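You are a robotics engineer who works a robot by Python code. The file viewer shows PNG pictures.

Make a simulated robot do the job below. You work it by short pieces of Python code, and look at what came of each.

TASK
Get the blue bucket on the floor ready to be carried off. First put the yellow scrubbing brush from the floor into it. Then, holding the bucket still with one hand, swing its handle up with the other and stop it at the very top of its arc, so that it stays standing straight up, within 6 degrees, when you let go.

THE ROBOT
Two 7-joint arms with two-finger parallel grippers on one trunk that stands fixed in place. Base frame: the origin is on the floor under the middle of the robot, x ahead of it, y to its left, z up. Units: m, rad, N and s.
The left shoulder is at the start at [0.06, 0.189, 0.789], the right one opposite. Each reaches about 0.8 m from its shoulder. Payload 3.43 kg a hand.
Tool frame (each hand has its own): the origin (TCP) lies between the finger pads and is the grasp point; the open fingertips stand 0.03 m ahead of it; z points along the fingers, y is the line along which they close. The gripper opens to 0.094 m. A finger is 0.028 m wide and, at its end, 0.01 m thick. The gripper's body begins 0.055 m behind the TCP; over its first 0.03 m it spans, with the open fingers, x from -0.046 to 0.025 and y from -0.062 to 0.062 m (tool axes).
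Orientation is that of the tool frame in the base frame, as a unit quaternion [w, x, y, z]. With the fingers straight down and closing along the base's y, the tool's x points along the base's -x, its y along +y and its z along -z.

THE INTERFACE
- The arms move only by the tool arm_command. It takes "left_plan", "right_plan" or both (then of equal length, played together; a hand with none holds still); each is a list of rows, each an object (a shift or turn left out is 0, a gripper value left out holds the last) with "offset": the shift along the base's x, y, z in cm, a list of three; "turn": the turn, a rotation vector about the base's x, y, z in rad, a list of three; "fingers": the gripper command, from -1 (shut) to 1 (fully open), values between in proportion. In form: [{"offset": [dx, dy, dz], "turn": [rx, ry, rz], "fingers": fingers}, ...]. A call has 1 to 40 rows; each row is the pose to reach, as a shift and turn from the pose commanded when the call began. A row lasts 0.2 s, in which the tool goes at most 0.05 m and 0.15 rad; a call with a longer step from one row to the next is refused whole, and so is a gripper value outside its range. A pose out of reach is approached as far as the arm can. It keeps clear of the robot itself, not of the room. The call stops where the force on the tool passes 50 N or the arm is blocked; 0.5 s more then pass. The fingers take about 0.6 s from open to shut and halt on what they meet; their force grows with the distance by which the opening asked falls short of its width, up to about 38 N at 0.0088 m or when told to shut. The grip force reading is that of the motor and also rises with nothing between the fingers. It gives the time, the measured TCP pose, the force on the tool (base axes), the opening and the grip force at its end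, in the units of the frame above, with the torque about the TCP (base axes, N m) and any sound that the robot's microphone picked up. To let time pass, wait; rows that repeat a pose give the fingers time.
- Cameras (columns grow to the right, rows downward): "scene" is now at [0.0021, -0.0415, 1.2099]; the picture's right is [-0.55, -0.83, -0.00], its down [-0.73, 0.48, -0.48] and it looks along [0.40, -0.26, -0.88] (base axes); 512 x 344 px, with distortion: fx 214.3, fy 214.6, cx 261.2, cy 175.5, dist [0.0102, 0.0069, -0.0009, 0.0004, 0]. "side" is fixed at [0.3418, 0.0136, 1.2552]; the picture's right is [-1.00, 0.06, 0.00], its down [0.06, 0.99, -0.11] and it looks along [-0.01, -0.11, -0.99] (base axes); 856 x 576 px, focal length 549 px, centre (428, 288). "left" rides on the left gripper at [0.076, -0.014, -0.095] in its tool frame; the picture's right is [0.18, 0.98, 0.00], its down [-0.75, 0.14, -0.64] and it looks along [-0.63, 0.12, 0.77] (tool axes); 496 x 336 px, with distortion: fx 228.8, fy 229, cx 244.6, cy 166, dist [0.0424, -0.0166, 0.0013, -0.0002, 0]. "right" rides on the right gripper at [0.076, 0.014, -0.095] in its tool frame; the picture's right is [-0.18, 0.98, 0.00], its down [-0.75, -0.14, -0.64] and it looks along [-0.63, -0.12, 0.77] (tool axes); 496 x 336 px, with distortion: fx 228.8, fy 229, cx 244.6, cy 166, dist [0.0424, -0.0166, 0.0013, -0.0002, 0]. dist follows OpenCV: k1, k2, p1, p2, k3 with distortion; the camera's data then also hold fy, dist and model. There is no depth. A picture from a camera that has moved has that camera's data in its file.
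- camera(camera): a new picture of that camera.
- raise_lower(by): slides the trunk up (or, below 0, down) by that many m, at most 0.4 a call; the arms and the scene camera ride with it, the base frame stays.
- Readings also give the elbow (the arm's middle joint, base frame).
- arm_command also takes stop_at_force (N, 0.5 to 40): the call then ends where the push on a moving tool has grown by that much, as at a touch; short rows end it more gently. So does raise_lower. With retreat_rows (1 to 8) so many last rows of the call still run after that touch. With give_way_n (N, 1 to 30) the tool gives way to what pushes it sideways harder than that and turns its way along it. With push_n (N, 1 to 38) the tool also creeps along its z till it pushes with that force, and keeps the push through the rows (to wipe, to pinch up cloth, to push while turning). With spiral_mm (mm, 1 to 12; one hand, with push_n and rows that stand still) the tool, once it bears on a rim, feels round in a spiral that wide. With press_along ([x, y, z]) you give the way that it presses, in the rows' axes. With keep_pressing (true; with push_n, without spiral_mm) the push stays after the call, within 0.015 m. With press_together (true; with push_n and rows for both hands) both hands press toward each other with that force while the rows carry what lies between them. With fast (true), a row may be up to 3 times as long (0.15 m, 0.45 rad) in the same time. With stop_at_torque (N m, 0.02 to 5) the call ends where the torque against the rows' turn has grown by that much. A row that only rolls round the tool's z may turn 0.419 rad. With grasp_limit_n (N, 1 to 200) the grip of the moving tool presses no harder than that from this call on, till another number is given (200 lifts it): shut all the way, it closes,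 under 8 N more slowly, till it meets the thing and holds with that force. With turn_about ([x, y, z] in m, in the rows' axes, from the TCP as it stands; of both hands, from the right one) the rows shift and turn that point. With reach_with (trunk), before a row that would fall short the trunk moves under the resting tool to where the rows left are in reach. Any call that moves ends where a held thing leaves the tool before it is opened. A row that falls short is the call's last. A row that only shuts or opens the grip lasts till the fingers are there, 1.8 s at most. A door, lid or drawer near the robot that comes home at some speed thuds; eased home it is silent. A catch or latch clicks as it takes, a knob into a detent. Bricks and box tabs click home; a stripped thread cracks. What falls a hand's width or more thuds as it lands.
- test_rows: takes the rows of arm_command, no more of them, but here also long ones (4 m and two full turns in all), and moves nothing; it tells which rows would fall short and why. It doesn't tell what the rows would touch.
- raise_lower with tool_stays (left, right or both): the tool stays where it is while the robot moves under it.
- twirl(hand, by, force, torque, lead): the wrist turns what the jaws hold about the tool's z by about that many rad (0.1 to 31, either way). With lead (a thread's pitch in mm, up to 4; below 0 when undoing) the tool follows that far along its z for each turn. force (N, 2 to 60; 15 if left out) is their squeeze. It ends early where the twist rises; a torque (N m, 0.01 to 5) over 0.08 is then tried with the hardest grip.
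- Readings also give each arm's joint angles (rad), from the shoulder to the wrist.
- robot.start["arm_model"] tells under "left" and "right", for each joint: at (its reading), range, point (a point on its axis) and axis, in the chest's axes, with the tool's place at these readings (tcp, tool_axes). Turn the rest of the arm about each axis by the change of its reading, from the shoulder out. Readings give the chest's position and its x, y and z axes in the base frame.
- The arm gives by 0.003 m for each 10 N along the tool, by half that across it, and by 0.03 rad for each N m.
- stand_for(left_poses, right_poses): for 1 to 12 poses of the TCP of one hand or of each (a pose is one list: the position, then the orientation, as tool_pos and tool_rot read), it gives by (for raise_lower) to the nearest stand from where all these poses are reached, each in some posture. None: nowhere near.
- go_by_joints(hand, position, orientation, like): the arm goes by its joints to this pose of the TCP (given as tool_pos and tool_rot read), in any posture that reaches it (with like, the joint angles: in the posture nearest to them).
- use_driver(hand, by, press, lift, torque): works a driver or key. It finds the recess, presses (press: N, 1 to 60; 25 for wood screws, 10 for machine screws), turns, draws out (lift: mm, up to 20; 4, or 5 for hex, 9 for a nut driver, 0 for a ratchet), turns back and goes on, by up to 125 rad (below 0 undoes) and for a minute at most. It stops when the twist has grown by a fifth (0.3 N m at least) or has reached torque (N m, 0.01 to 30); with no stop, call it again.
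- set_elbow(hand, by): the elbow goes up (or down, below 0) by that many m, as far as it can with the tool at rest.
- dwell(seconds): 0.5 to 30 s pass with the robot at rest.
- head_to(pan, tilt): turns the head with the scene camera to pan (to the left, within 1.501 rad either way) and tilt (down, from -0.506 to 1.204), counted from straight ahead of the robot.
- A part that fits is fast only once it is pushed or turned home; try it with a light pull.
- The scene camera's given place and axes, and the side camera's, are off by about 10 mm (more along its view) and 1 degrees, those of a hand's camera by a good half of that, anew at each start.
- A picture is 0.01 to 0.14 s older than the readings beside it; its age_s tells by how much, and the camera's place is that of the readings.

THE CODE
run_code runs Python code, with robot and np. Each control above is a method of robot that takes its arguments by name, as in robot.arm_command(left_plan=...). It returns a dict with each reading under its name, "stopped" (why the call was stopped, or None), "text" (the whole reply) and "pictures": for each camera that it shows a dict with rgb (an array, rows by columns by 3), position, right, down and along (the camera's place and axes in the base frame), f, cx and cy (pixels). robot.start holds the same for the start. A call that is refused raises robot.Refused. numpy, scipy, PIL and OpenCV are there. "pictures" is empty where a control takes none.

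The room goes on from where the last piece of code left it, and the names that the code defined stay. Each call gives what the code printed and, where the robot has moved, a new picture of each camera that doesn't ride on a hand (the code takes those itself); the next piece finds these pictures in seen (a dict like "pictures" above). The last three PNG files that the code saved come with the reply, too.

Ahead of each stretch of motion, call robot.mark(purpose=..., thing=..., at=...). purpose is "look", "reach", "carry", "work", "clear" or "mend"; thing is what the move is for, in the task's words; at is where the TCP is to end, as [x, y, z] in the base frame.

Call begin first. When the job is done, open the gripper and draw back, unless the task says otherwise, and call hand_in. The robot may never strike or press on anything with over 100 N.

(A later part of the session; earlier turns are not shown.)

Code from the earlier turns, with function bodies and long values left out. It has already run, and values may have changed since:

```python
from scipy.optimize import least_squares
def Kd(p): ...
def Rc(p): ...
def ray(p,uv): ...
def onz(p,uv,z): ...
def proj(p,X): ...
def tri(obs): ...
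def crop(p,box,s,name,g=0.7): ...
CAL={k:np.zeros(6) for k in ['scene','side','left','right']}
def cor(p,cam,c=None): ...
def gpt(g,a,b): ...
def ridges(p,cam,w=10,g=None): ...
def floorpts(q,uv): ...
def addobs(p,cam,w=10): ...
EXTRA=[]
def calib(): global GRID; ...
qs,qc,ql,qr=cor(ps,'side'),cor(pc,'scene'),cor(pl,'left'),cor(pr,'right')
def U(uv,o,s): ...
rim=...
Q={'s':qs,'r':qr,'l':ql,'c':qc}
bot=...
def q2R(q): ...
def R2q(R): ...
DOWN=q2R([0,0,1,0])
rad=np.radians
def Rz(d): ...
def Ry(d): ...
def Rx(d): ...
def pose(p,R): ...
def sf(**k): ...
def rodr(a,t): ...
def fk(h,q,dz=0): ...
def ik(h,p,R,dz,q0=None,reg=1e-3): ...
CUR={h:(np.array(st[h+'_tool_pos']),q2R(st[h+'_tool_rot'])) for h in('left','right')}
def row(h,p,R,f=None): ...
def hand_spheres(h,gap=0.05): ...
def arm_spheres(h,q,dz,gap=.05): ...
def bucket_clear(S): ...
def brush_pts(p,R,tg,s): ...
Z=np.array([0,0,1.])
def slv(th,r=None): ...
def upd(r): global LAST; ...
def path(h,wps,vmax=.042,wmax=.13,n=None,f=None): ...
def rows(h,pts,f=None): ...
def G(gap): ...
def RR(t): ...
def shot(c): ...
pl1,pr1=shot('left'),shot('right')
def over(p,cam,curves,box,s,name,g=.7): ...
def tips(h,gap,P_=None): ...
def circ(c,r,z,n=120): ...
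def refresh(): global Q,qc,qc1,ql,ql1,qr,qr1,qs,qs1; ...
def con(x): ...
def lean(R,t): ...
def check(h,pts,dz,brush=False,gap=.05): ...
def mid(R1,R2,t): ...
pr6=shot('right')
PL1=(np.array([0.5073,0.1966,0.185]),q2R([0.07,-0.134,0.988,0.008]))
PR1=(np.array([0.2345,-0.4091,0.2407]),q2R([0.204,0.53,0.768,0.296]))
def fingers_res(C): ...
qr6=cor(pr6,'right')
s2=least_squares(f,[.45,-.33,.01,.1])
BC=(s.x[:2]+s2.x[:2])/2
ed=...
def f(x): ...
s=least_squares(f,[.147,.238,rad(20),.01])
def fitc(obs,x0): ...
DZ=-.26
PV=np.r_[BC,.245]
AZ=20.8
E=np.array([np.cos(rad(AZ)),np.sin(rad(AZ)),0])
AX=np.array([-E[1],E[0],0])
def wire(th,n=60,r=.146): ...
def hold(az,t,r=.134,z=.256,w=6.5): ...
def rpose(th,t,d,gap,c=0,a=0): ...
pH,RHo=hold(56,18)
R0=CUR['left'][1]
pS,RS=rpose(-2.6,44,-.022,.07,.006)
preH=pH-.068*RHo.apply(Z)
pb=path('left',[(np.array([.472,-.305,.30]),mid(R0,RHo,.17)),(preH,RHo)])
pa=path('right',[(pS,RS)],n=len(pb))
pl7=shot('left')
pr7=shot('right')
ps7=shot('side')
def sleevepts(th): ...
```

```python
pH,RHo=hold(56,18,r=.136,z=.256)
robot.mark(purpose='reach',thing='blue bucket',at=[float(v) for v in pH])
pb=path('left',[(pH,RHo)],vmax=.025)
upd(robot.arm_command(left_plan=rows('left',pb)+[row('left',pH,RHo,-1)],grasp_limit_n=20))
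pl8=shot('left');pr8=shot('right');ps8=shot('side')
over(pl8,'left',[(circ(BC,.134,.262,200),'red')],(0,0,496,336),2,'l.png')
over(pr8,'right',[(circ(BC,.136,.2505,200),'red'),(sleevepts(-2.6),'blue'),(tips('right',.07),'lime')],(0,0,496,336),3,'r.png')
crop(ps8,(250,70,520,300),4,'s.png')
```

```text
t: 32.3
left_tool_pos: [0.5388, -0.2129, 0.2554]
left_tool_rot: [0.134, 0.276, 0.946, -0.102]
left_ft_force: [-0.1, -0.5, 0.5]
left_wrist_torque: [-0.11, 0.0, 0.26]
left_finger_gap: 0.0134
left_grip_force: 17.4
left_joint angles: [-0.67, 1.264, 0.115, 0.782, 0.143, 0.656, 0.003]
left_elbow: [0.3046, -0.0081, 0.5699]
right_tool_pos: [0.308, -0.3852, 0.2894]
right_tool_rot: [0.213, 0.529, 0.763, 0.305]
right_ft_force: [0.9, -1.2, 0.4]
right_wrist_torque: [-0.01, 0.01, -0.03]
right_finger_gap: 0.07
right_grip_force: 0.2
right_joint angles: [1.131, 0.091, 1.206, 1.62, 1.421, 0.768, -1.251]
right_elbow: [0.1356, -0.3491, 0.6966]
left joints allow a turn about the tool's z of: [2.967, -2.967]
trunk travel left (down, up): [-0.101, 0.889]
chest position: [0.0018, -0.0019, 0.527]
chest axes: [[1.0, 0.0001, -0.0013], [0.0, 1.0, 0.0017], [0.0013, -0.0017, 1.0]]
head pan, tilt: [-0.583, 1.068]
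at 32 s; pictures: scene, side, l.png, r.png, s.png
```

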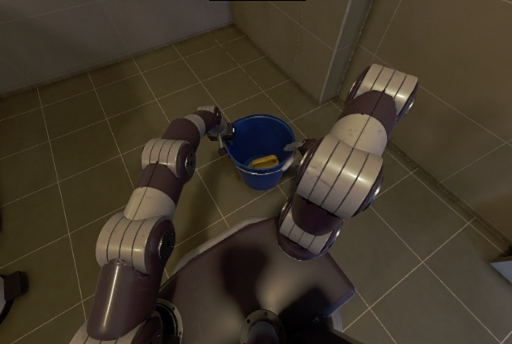

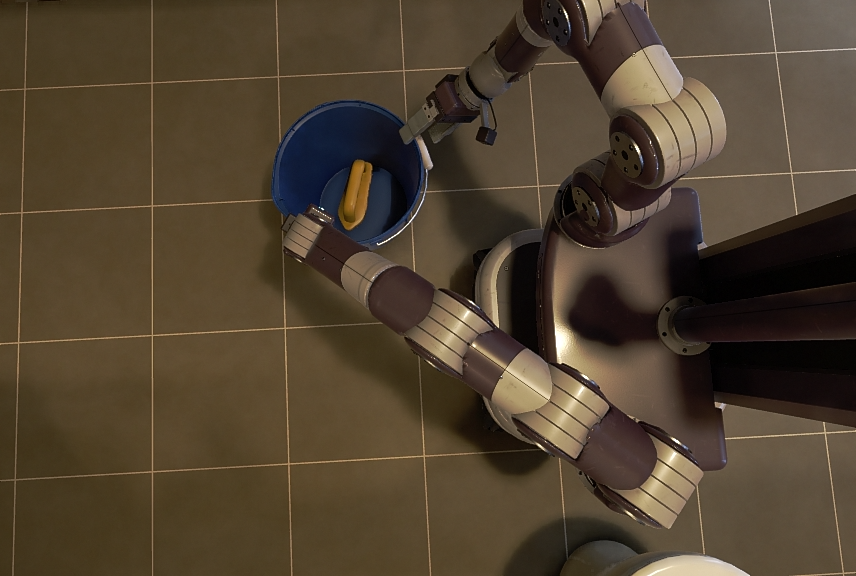

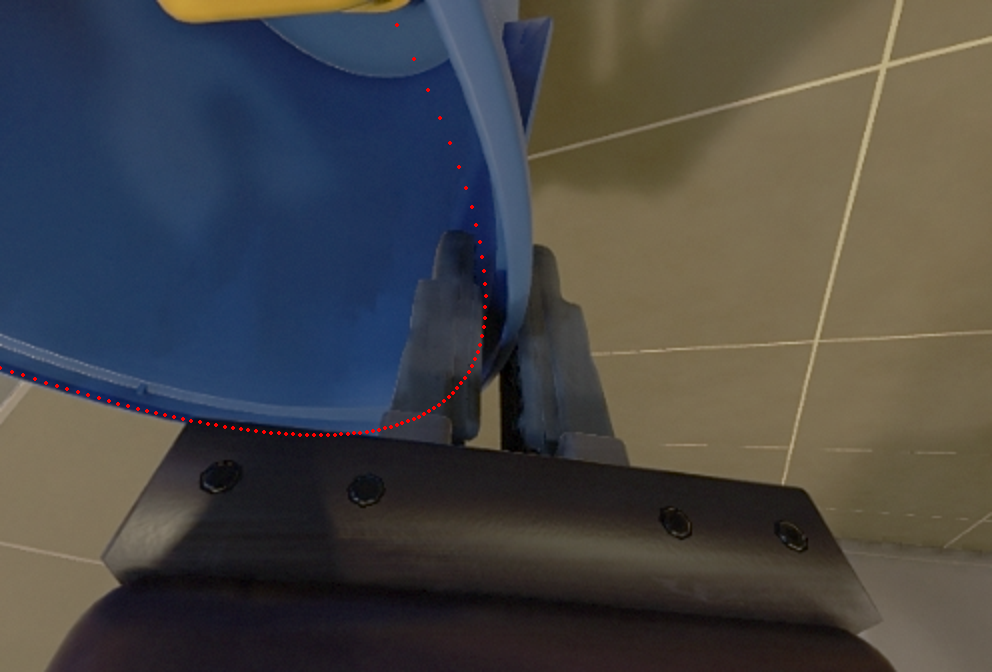

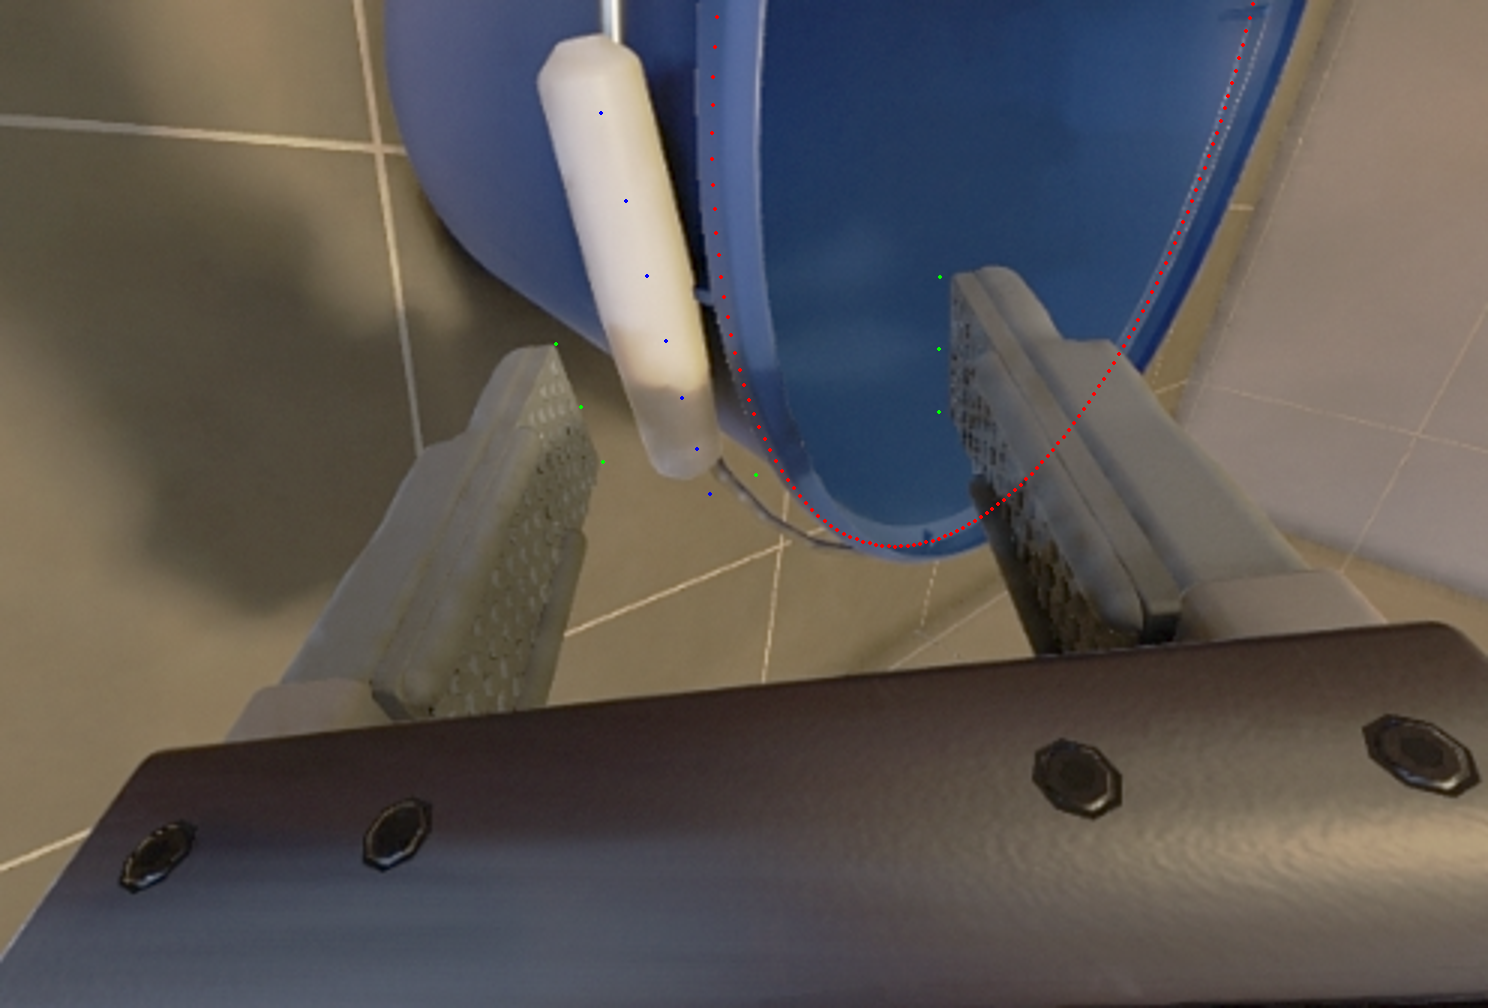

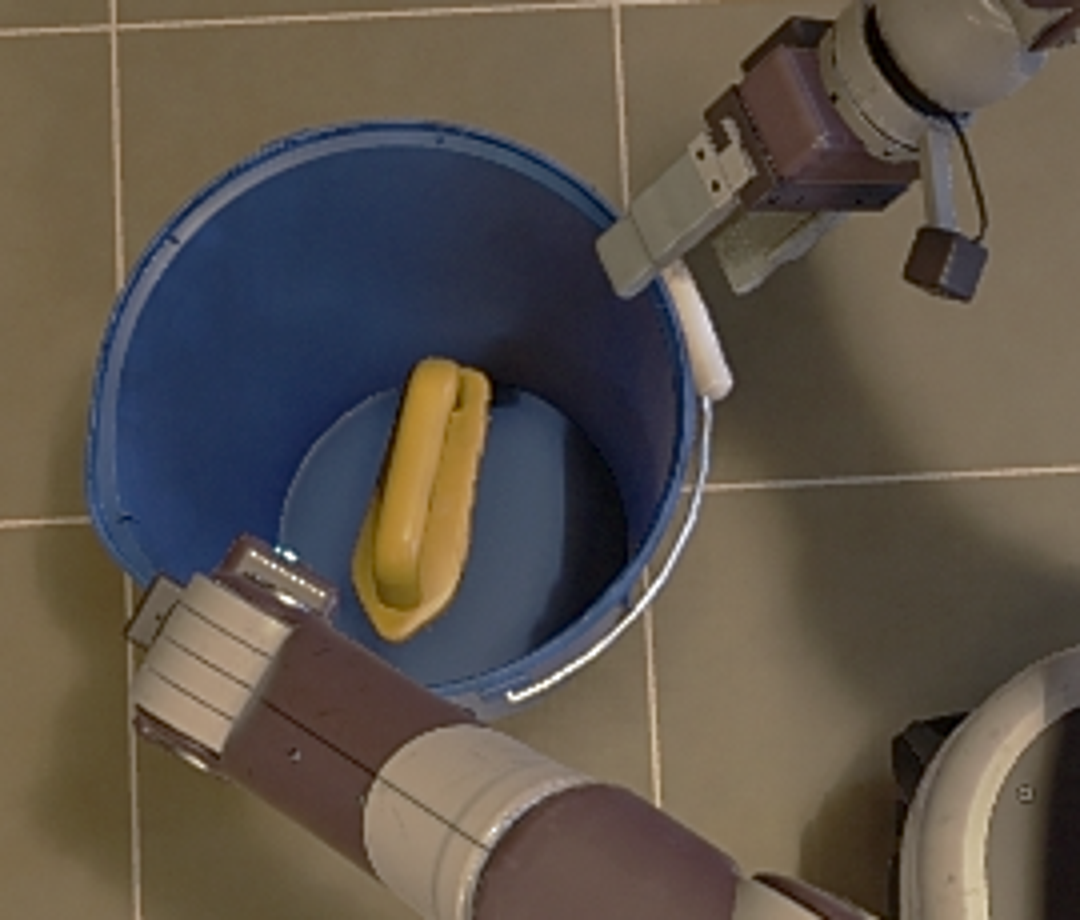

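```python
def rigid(A,B_):
    a,b=A[:,:2]-A[:,:2].mean(0),B_[:,:2]-B_[:,:2].mean(0); th=np.arctan2((a[:,0]*b[:,1]-a[:,1]*b[:,0]).sum(),(a*b).sum()); R=np.array([[np.cos(th),-np.sin(th)],[np.sin(th),np.cos(th)]])
    return np.degrees(th),R@(BC0-A[:,:2].mean(0))+B_[:,:2].mean(0),b-a@R.T
BC0=BC.copy();AZ0=AZ
F0=np.array([onz(qs,U(u,(250,70),4),.247) for u in[(159,240),(122,521),(419,128),(516,686),(709,370)]])
F1=np.array([onz(qs,U(u,(250,70),4),.247) for u in[(172,239),(125,518),(440,142),(510,698),(720,393)]])
print(np.degrees(np.arctan2(*(F0[:,:2]-BC0).T[::-1])),np.linalg.norm(F0[:,:2]-BC0,axis=1))
dth,c,r_=rigid(F0,F1);print(dth,c,c-BC0,r_)
def setb(c,az):
    global BC,AZ,E,AX,PV
    BC=np.array(c);AZ=az;E=np.array([np.cos(rad(AZ)),np.sin(rad(AZ)),0]); AX=np.array([-E[1],E[0],0]);PV=np.r_[BC,PV[2]]
setb(c,AZ0+dth)
over(pr8,'right',[(circ(BC,.136,.2505,200),'red'),(sleevepts(-2.6),'blue'),(tips('right',.07),'lime'),(wire(-2.6),'yellow')],(100,0,400,230),4,'r.png')
over(ps8,'side',[(wire(-2.6),'yellow'),(circ(BC,.1013,.0025,60),'red')],(250,70,520,300),4,'s.png')
over(seen['scene'],'scene',[(wire(-2.6,30),'yellow')],(210,100,310,200),10,'c.png')
```

```text
[ -39.41     21.1308  -98.3785  111.3566 -176.5411] [0.1363 0.1356 0.1369 0.1472 0.1518]
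-2.5627232133161617 [ 0.4603 -0.3214] [-0.0034  0.0046] [[ 0.0012 -0.0002]
 [-0.0001 -0.0003]
 [-0.0003  0.0018]
 [ 0.0002 -0.0014]
 [-0.0009  0.    ]]
at 32 s; pictures: r.png, s.png, c.png
```

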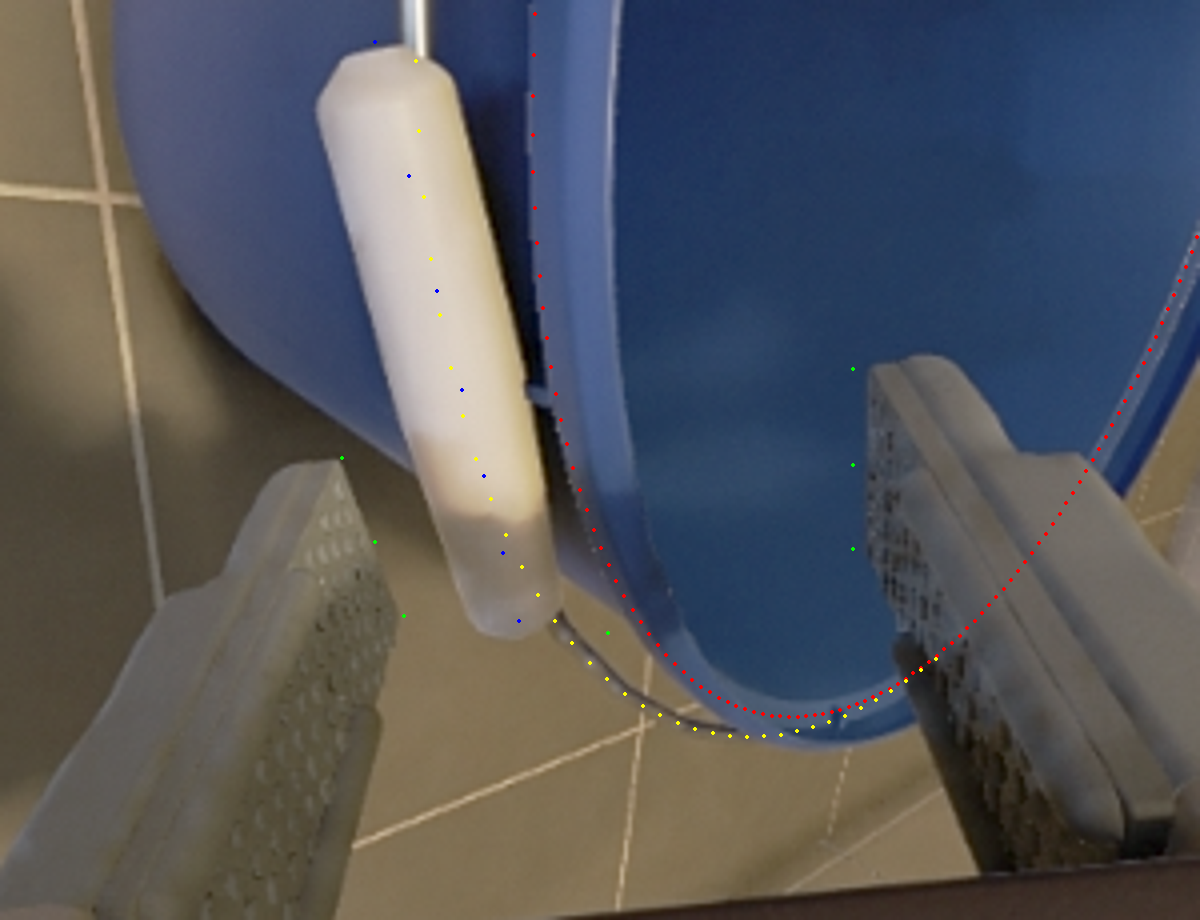

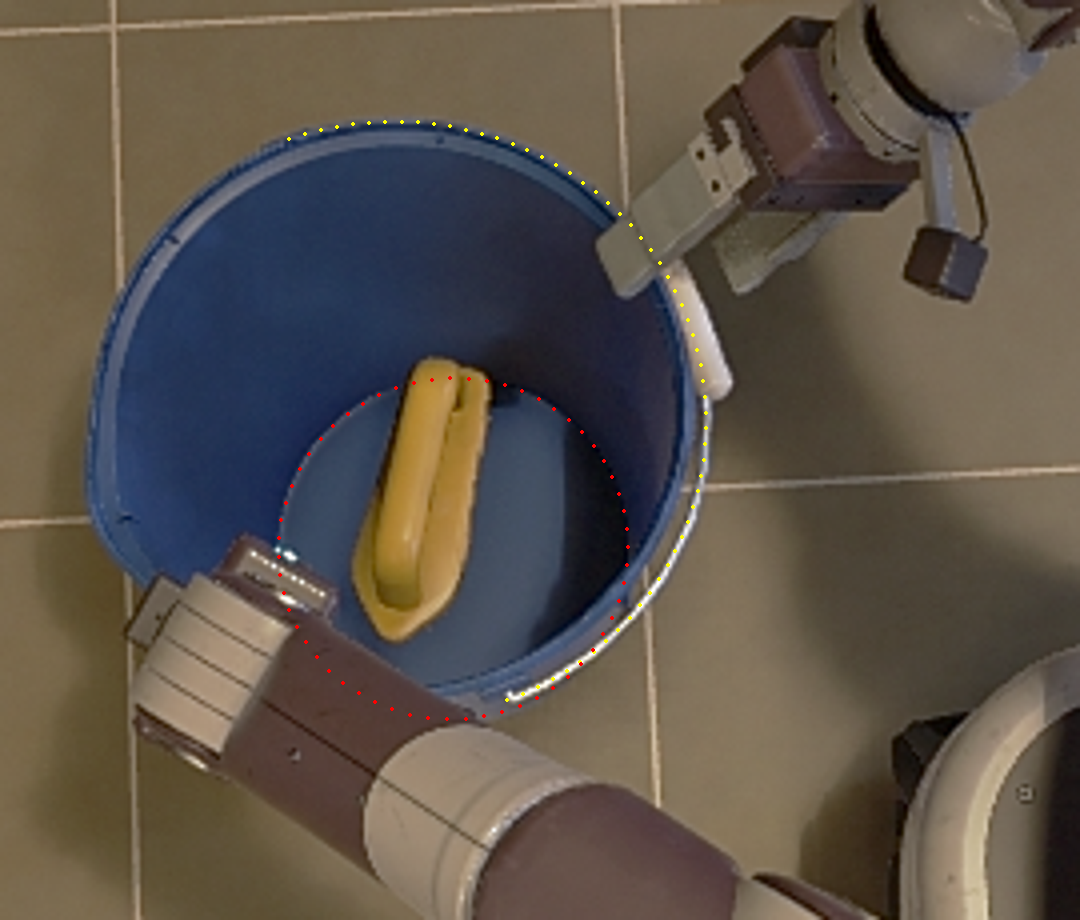

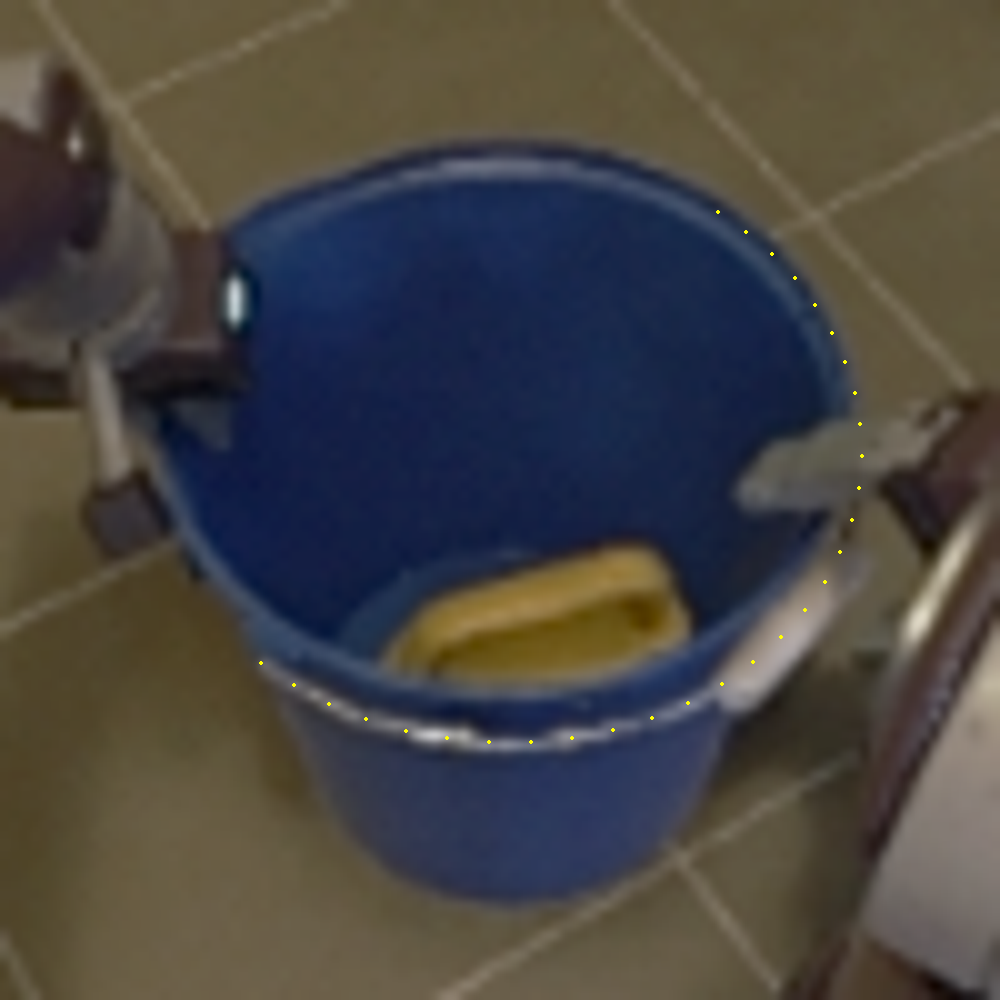

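```python
RH=.146; setb(BC,AZ+.3)
p1,R1=rpose(-2.6,45,.013,.07,.005)
robot.mark(purpose='reach',thing='bucket handle',at=[float(v) for v in p1])
pa=path('right',[rpose(-2.6,44.5,-.006,.07,.0065),(p1,R1)],vmax=.015)
upd(robot.arm_command(right_plan=rows('right',pa),stop_at_force=4))
pr9=shot('right');ps9=shot('side')
over(pr9,'right',[(circ(BC,.136,.2505,200),'red'),(sleevepts(-2.6),'blue'),(tips('right',.07),'lime'),(wire(-2.6),'yellow')],(100,0,400,230),4,'r.png')
crop(ps9,(250,70,520,300),4,'s.png')
def rz(X): X=np.atleast_2d(X)-PV; return np.c_[-X@E,X[:,2]+PV[2],X@AX]
print(p1,rz(tips('right',.07)))
```

```text
t: 34.4
left_tool_pos: [0.5389, -0.2129, 0.2554]
left_tool_rot: [0.134, 0.276, 0.946, -0.102]
left_ft_force: [-0.5, -0.4, 0.7]
left_wrist_torque: [-0.14, 0.07, 0.19]
left_finger_gap: 0.0133
left_grip_force: 17.3
left_joint angles: [-0.668, 1.264, 0.115, 0.782, 0.145, 0.656, 0.002]
left_elbow: [0.3046, -0.0081, 0.5699]
right_tool_pos: [0.3242, -0.3663, 0.2657]
right_tool_rot: [0.222, 0.539, 0.75, 0.313]
right_ft_force: [0.3, 0.9, 0.7]
right_wrist_torque: [0.01, 0.04, 0.02]
right_finger_gap: 0.07
right_grip_force: 0.1
right_joint angles: [1.058, 0.119, 1.319, 1.548, 1.6, 0.773, -1.351]
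right_elbow: [0.1494, -0.345, 0.6709]
right joints allow a turn about the tool's z of: [4.712, -1.745]
trunk travel left (down, up): [-0.101, 0.889]
chest position: [0.0018, -0.0019, 0.527]
chest axes: [[1.0, 0.0, -0.0014], [0.0, 1.0, 0.0017], [0.0014, -0.0017, 1.0]]
head pan, tilt: [-0.583, 1.068]
[ 0.324  -0.367   0.2645] [[ 0.1467  0.2197 -0.0131]
 [ 0.0974  0.2693 -0.0132]
 [ 0.1468  0.2197  0.0009]
 [ 0.0974  0.2693  0.0008]
 [ 0.1468  0.2198  0.0149]
 [ 0.0974  0.2694  0.0148]
 [ 0.1433  0.2657  0.0007]]
at 34 s; pictures: scene, side, r.png, s.png
```

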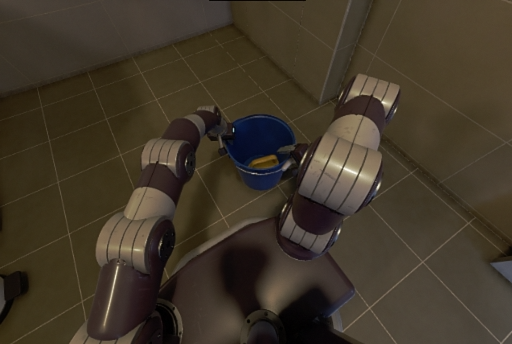

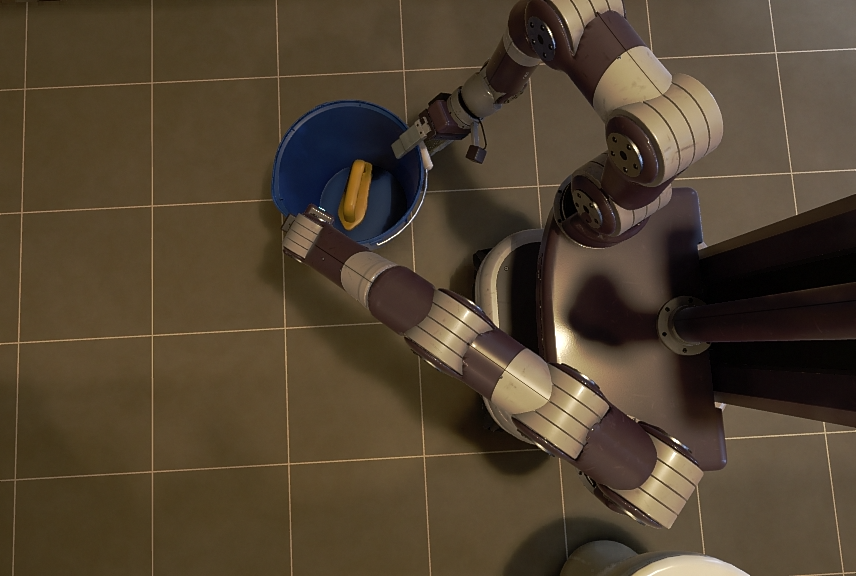

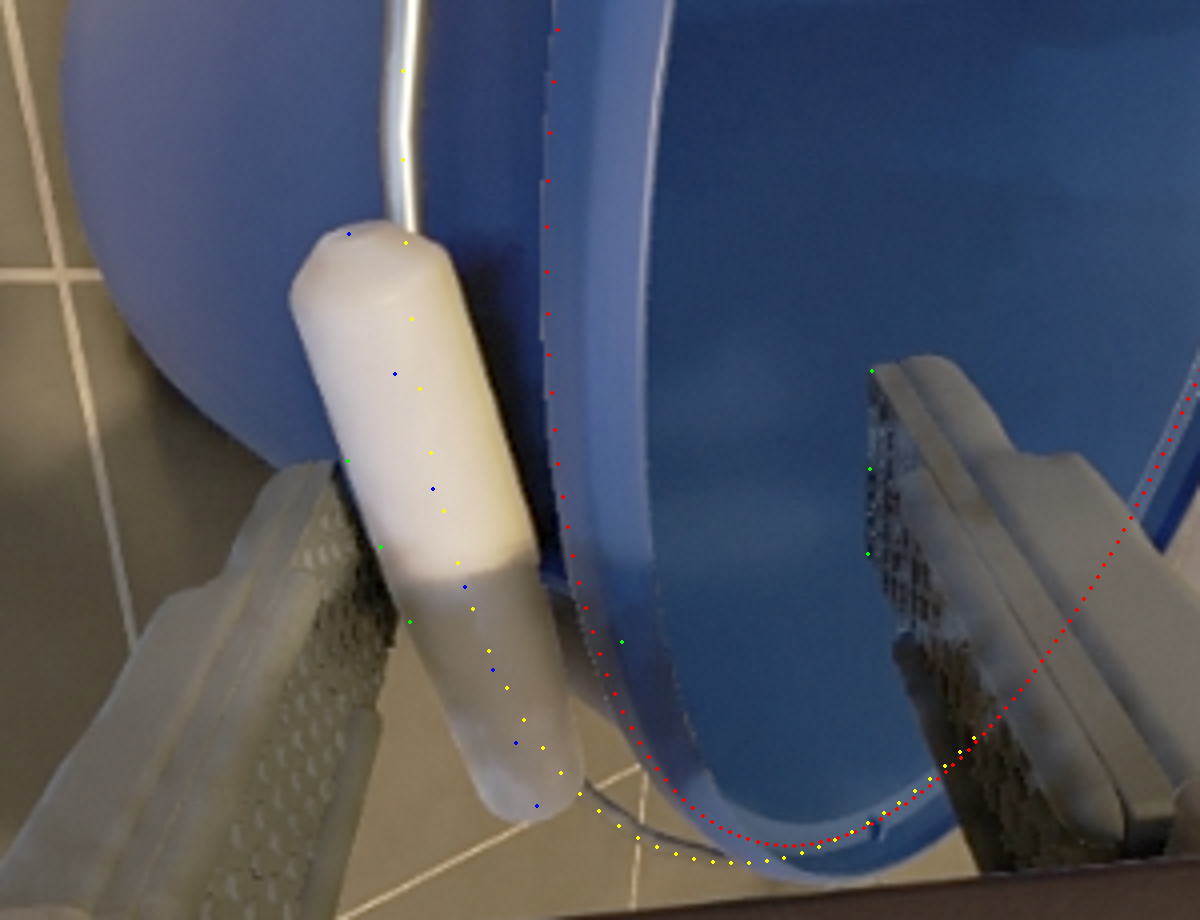

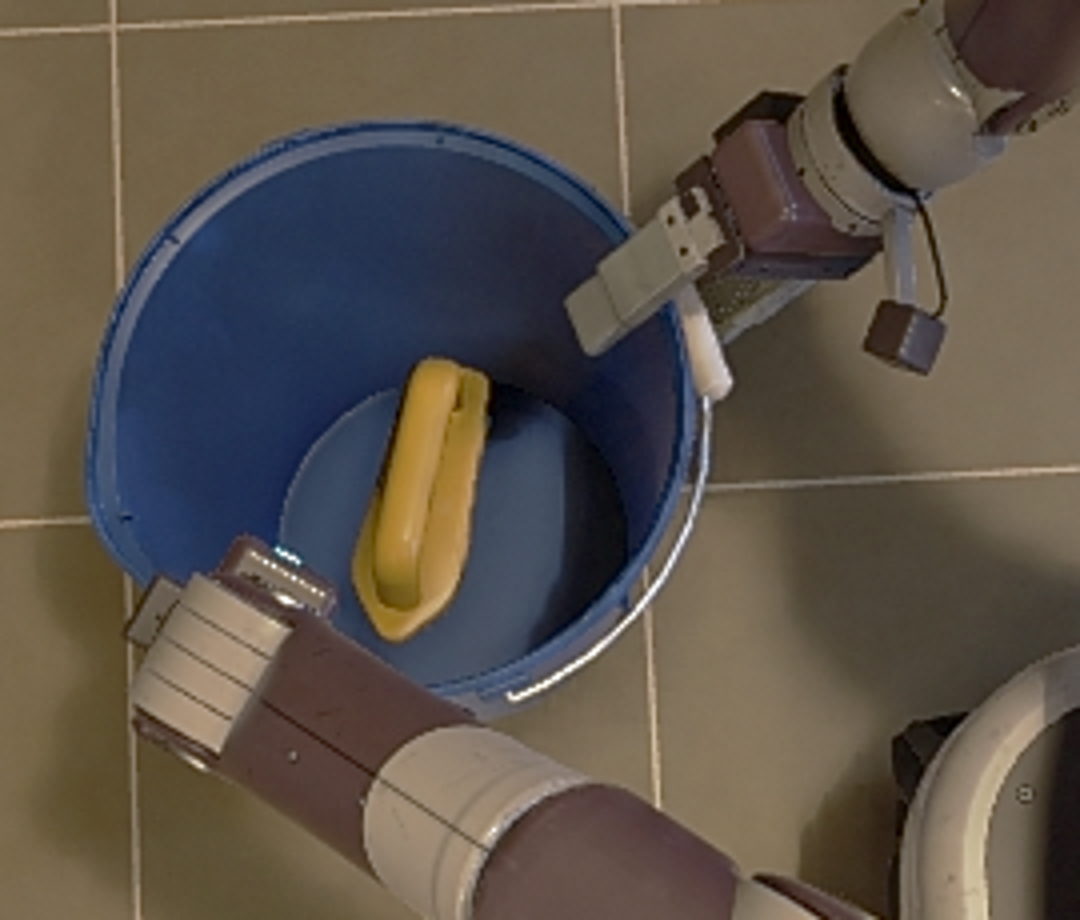

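```python
def tpose(r,z,t,gap):
    R=RR(t);n=E*np.cos(rad(t))+Z*np.sin(rad(t)); return np.r_[BC,z]-r*E-.03*R.apply(Z)+gap/2*n,R
pts=[tpose(.146,.228,45,.07),tpose(.1455,.24,45,.07),tpose(.1455,.253,45,.07),tpose(.145,.267,45,.07),rpose(19,45,.009,.07),rpose(24,45,.011,.062),rpose(29,45,.013,.052),rpose(34,45,.016,.042),rpose(38,45,.018,.034)]
gaps=[.07]*5+[.062,.052,.042,.034]
print(rz([p for p,R in pts]))
robot.mark(purpose='work',thing='bucket handle',at=[float(v) for v in rpose(90,0,.018,.02)[0]])
upd(robot.arm_command(right_plan=rows('right',pts,[G(g) for g in gaps]),stop_at_force=8))
pr10=shot('right');ps10=shot('side');pc10=shot('scene')
over(pr10,'right',[(circ(BC,.136,.2505,200),'red'),(sleevepts(38),'blue'),(tips('right',.034),'lime'),(wire(38),'yellow')],(100,0,400,280),4,'r.png')
over(ps10,'side',[(wire(38,30),'yellow')],(250,70,520,300),4,'s.png')
over(pc10,'scene',[(wire(38,30),'yellow')],(210,100,310,200),10,'c.png')
```

```text
[[ 0.1425  0.274   0.    ]
 [ 0.142   0.286   0.    ]
 [ 0.142   0.299   0.    ]
 [ 0.1415  0.313   0.    ]
 [ 0.1352  0.3251 -0.    ]
 [ 0.132   0.3327 -0.    ]
 [ 0.1284  0.3391 -0.    ]
 [ 0.1232  0.3443  0.    ]
 [ 0.1186  0.3483 -0.    ]]
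t: 38.0
left_tool_pos: [0.5398, -0.2133, 0.2561]
left_tool_rot: [0.132, 0.272, 0.947, -0.105]
left_ft_force: [1.1, 0.8, 1.4]
left_wrist_torque: [-0.13, 0.1, 0.14]
left_finger_gap: 0.0131
left_grip_force: 18.8
left_joint angles: [-0.667, 1.269, 0.113, 0.777, 0.155, 0.661, 0.0]
left_elbow: [0.3053, -0.0059, 0.5722]
right_tool_pos: [0.3357, -0.364, 0.3307]
right_tool_rot: [0.222, 0.54, 0.75, 0.309]
right_ft_force: [0.0, -0.1, -0.7]
right_wrist_torque: [0.02, -0.02, 0.01]
right_finger_gap: 0.0524
right_grip_force: 0.7
right_joint angles: [1.012, -0.061, 1.168, 1.74, 1.501, 0.757, -1.15]
right_elbow: [0.1383, -0.3159, 0.7274]
right joints allow a turn about the tool's z of: [4.538, -1.92]
trunk travel left (down, up): [-0.1, 0.89]
chest position: [0.0018, -0.0019, 0.527]
chest axes: [[1.0, 0.0001, -0.0014], [-0.0001, 1.0, 0.0017], [0.0014, -0.0017, 1.0]]
head pan, tilt: [-0.583, 1.068]
stopped in row 7 (right hand): the force on the tool changed by as much as was asked; the commanded pose now lies on the row's line, as far along as the tool got
at 38 s; pictures: scene, side, r.png, s.png, c.png
```

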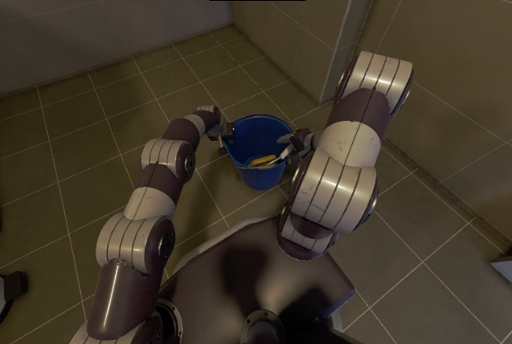

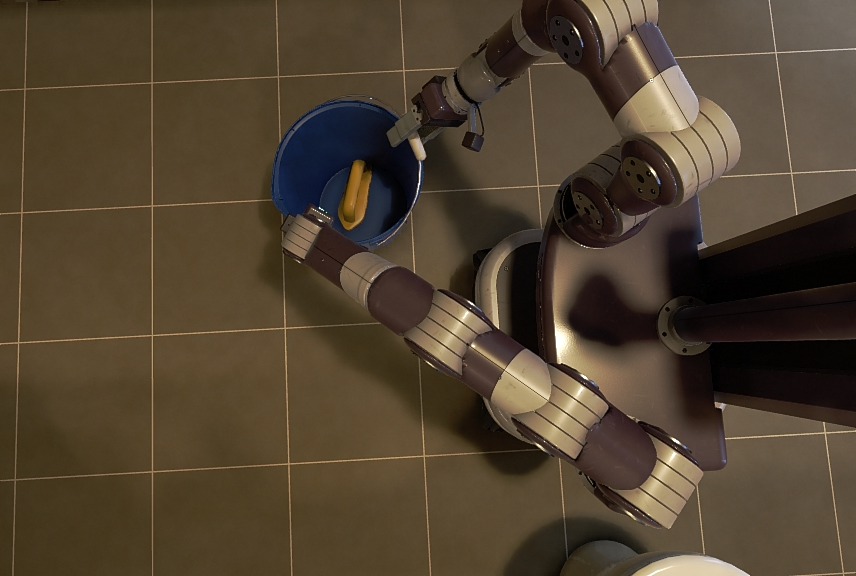

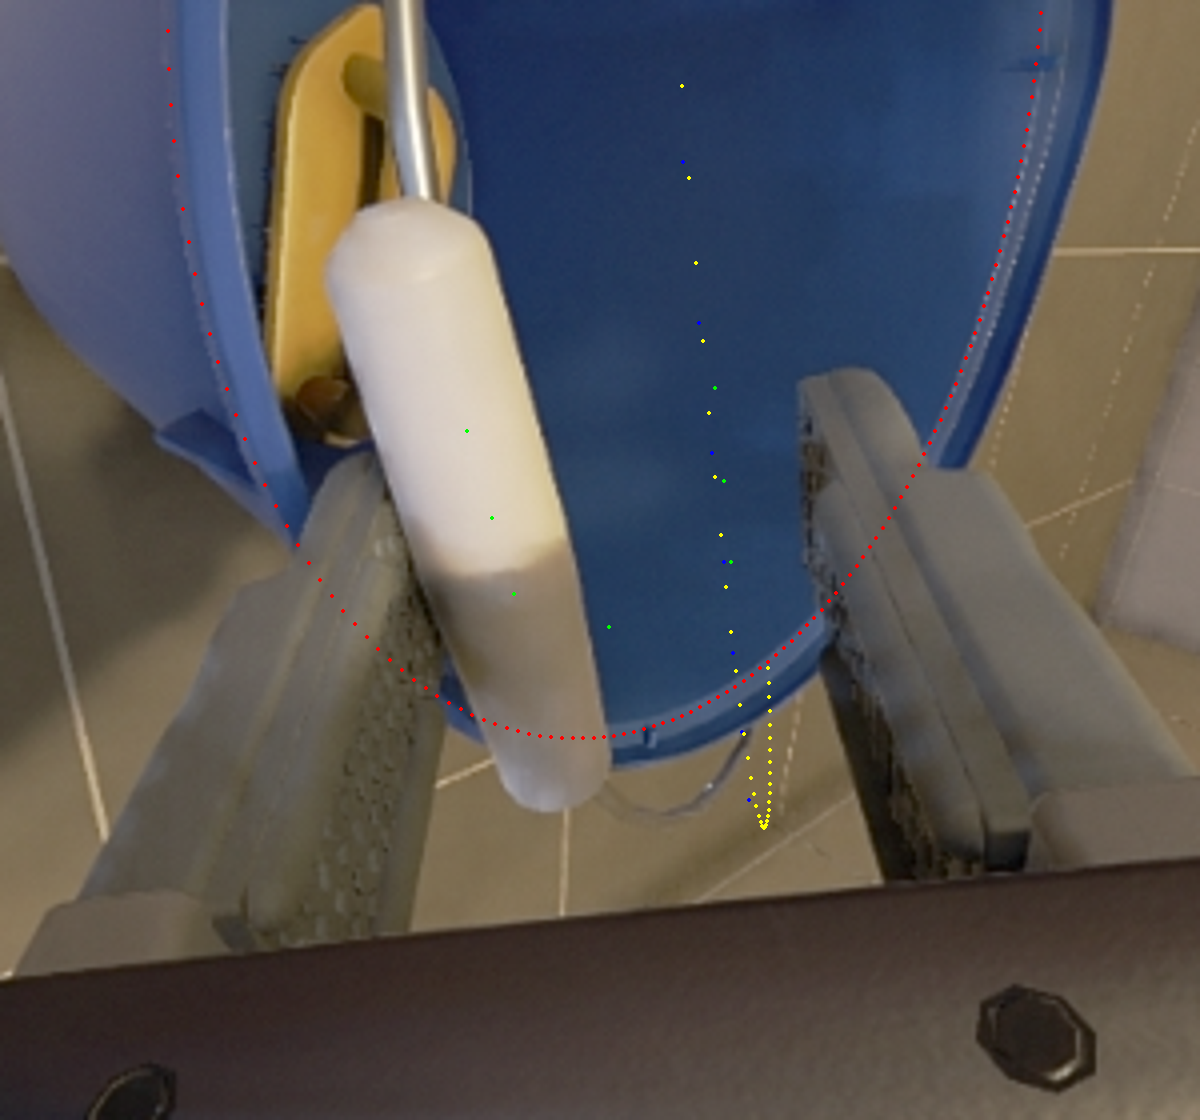

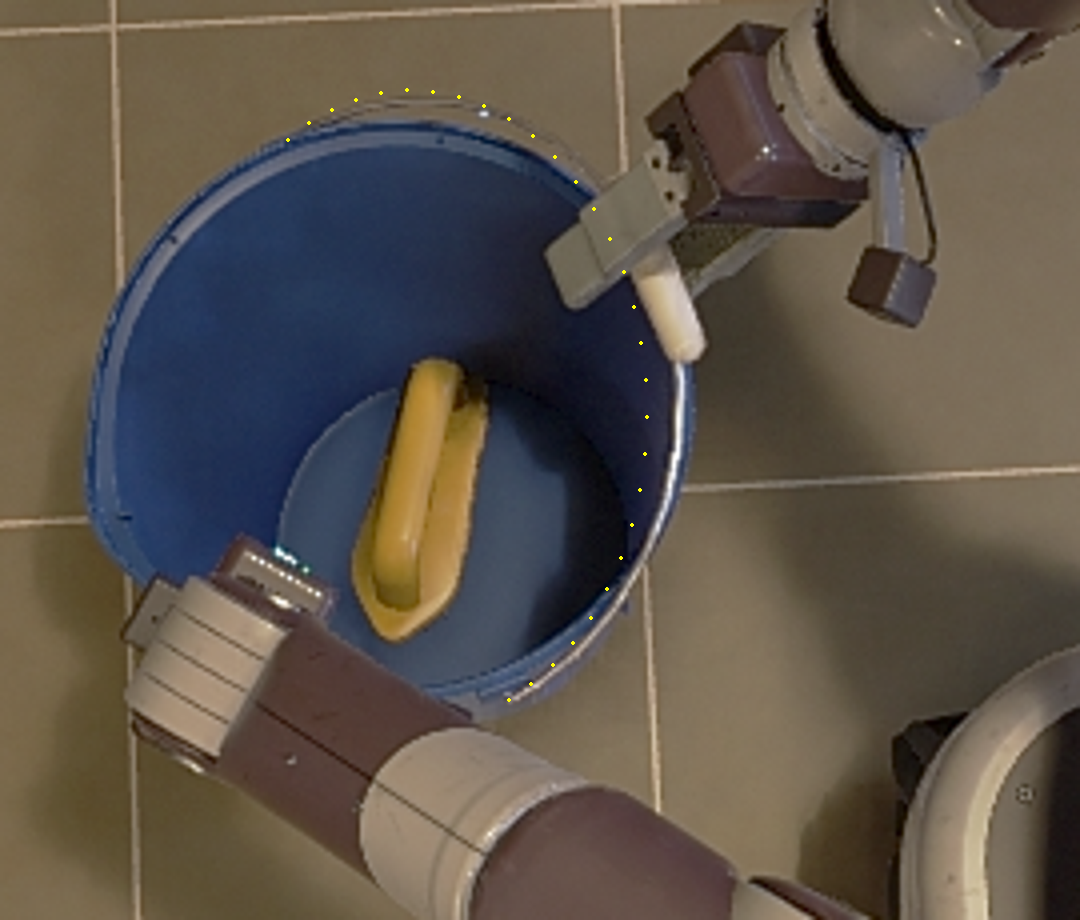

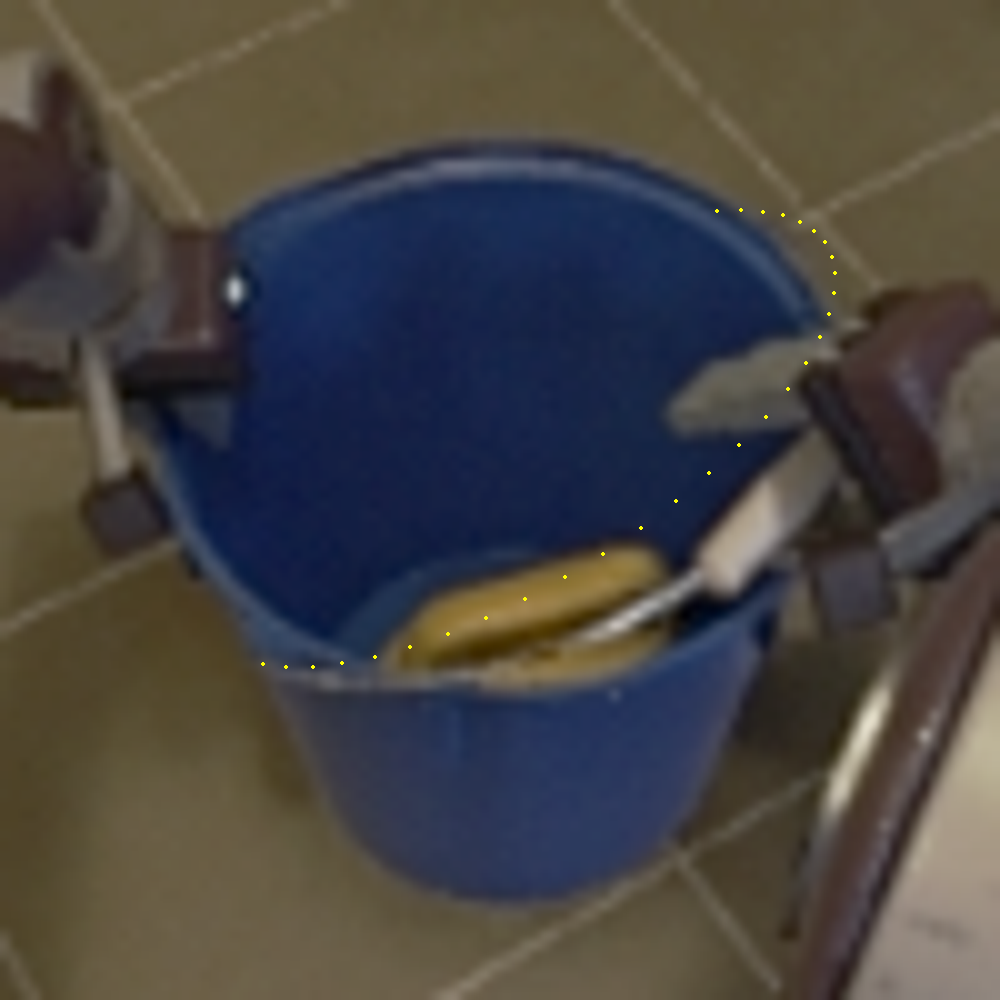

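```python
def fitsl(ed,x0,radius=.0097):
    def f(x):
        c=np.r_[BC,x[1]]-x[0]*E;out=[]
        for q,u in ed:
            o,v=ray(q,u);n=np.cross(v,AX);out.append(abs((c-o)@n)/np.linalg.norm(n)-radius)
        return out
    s=least_squares(f,x0);return s.x,s.fun
q10=cor(pr10,'right');q9=cor(pr9,'right')
e10=[(q10,U(u,(100,0),4)) for u in[(340,330),(395,500),(470,700),(500,290),(560,500),(600,700)]]+[(qs,U(u,(250,70),4)) for u in[(640,290),(662,338),(678,275),(700,328)]]
e9=[(q9,U(u,(100,0),4)) for u in[(305,350),(365,520),(452,730),(462,300),(530,520),(575,730)]]+[(qs,U(u,(250,70),4)) for u in[(700,295),(726,362)]]
x9,r9=fitsl(e9,[.146,.238]);x10,r10=fitsl(e10,[.133,.304]);print(x9,r9,x10,r10)
print('R,th',np.hypot(x10[0],x10[1]-.245),np.degrees(np.arctan2(x10[1]-.245,x10[0])))
def intool(x): p,R=CUR['right'];return R.inv().apply(np.r_[BC,x[1]]-x[0]*E-p)
print(intool(x10)); print(rz(tips('right',.0524)))
print('pivot',tri([(qs,U((516,686),(250,70),4)),(ql,U((455,360),(155,0),20))]))
over(pr10,'right',[(sleevepts(23),'blue'),(tips('right',.0524),'lime'),(wire(23),'yellow')],(100,0,400,280),4,'r.png')
over(ps10,'side',[(wire(23,30),'yellow')],(250,70,520,300),4,'s.png')
over(pc10,'scene',[(wire(23,30),'yellow')],(210,100,310,200),10,'c.png')
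```

```text
[0.1453 0.2386] [-0.0007  0.     -0.0006 -0.0007  0.0005 -0.0009  0.0005 -0.0002] [0.131  0.3087] [-0.0006  0.0002 -0.0002 -0.0007  0.0006 -0.0004 -0.0004 -0.0014 -0.0009
 -0.0008]
R,th 0.1456487445397832 25.919026065132403
[ 0.0008 -0.015   0.0162]
[[ 0.1292  0.2909 -0.0148]
 [ 0.092   0.3278 -0.0148]
 [ 0.1292  0.2909 -0.0008]
 [ 0.092   0.3278 -0.0008]
 [ 0.1292  0.291   0.0132]
 [ 0.092   0.3279  0.0132]
 [ 0.1317  0.3307 -0.0008]]
pivot (array([ 0.4102, -0.1891,  0.2449]), [0.0002, 0.0002])
at 38 s; pictures: r.png, s.png, c.png
```

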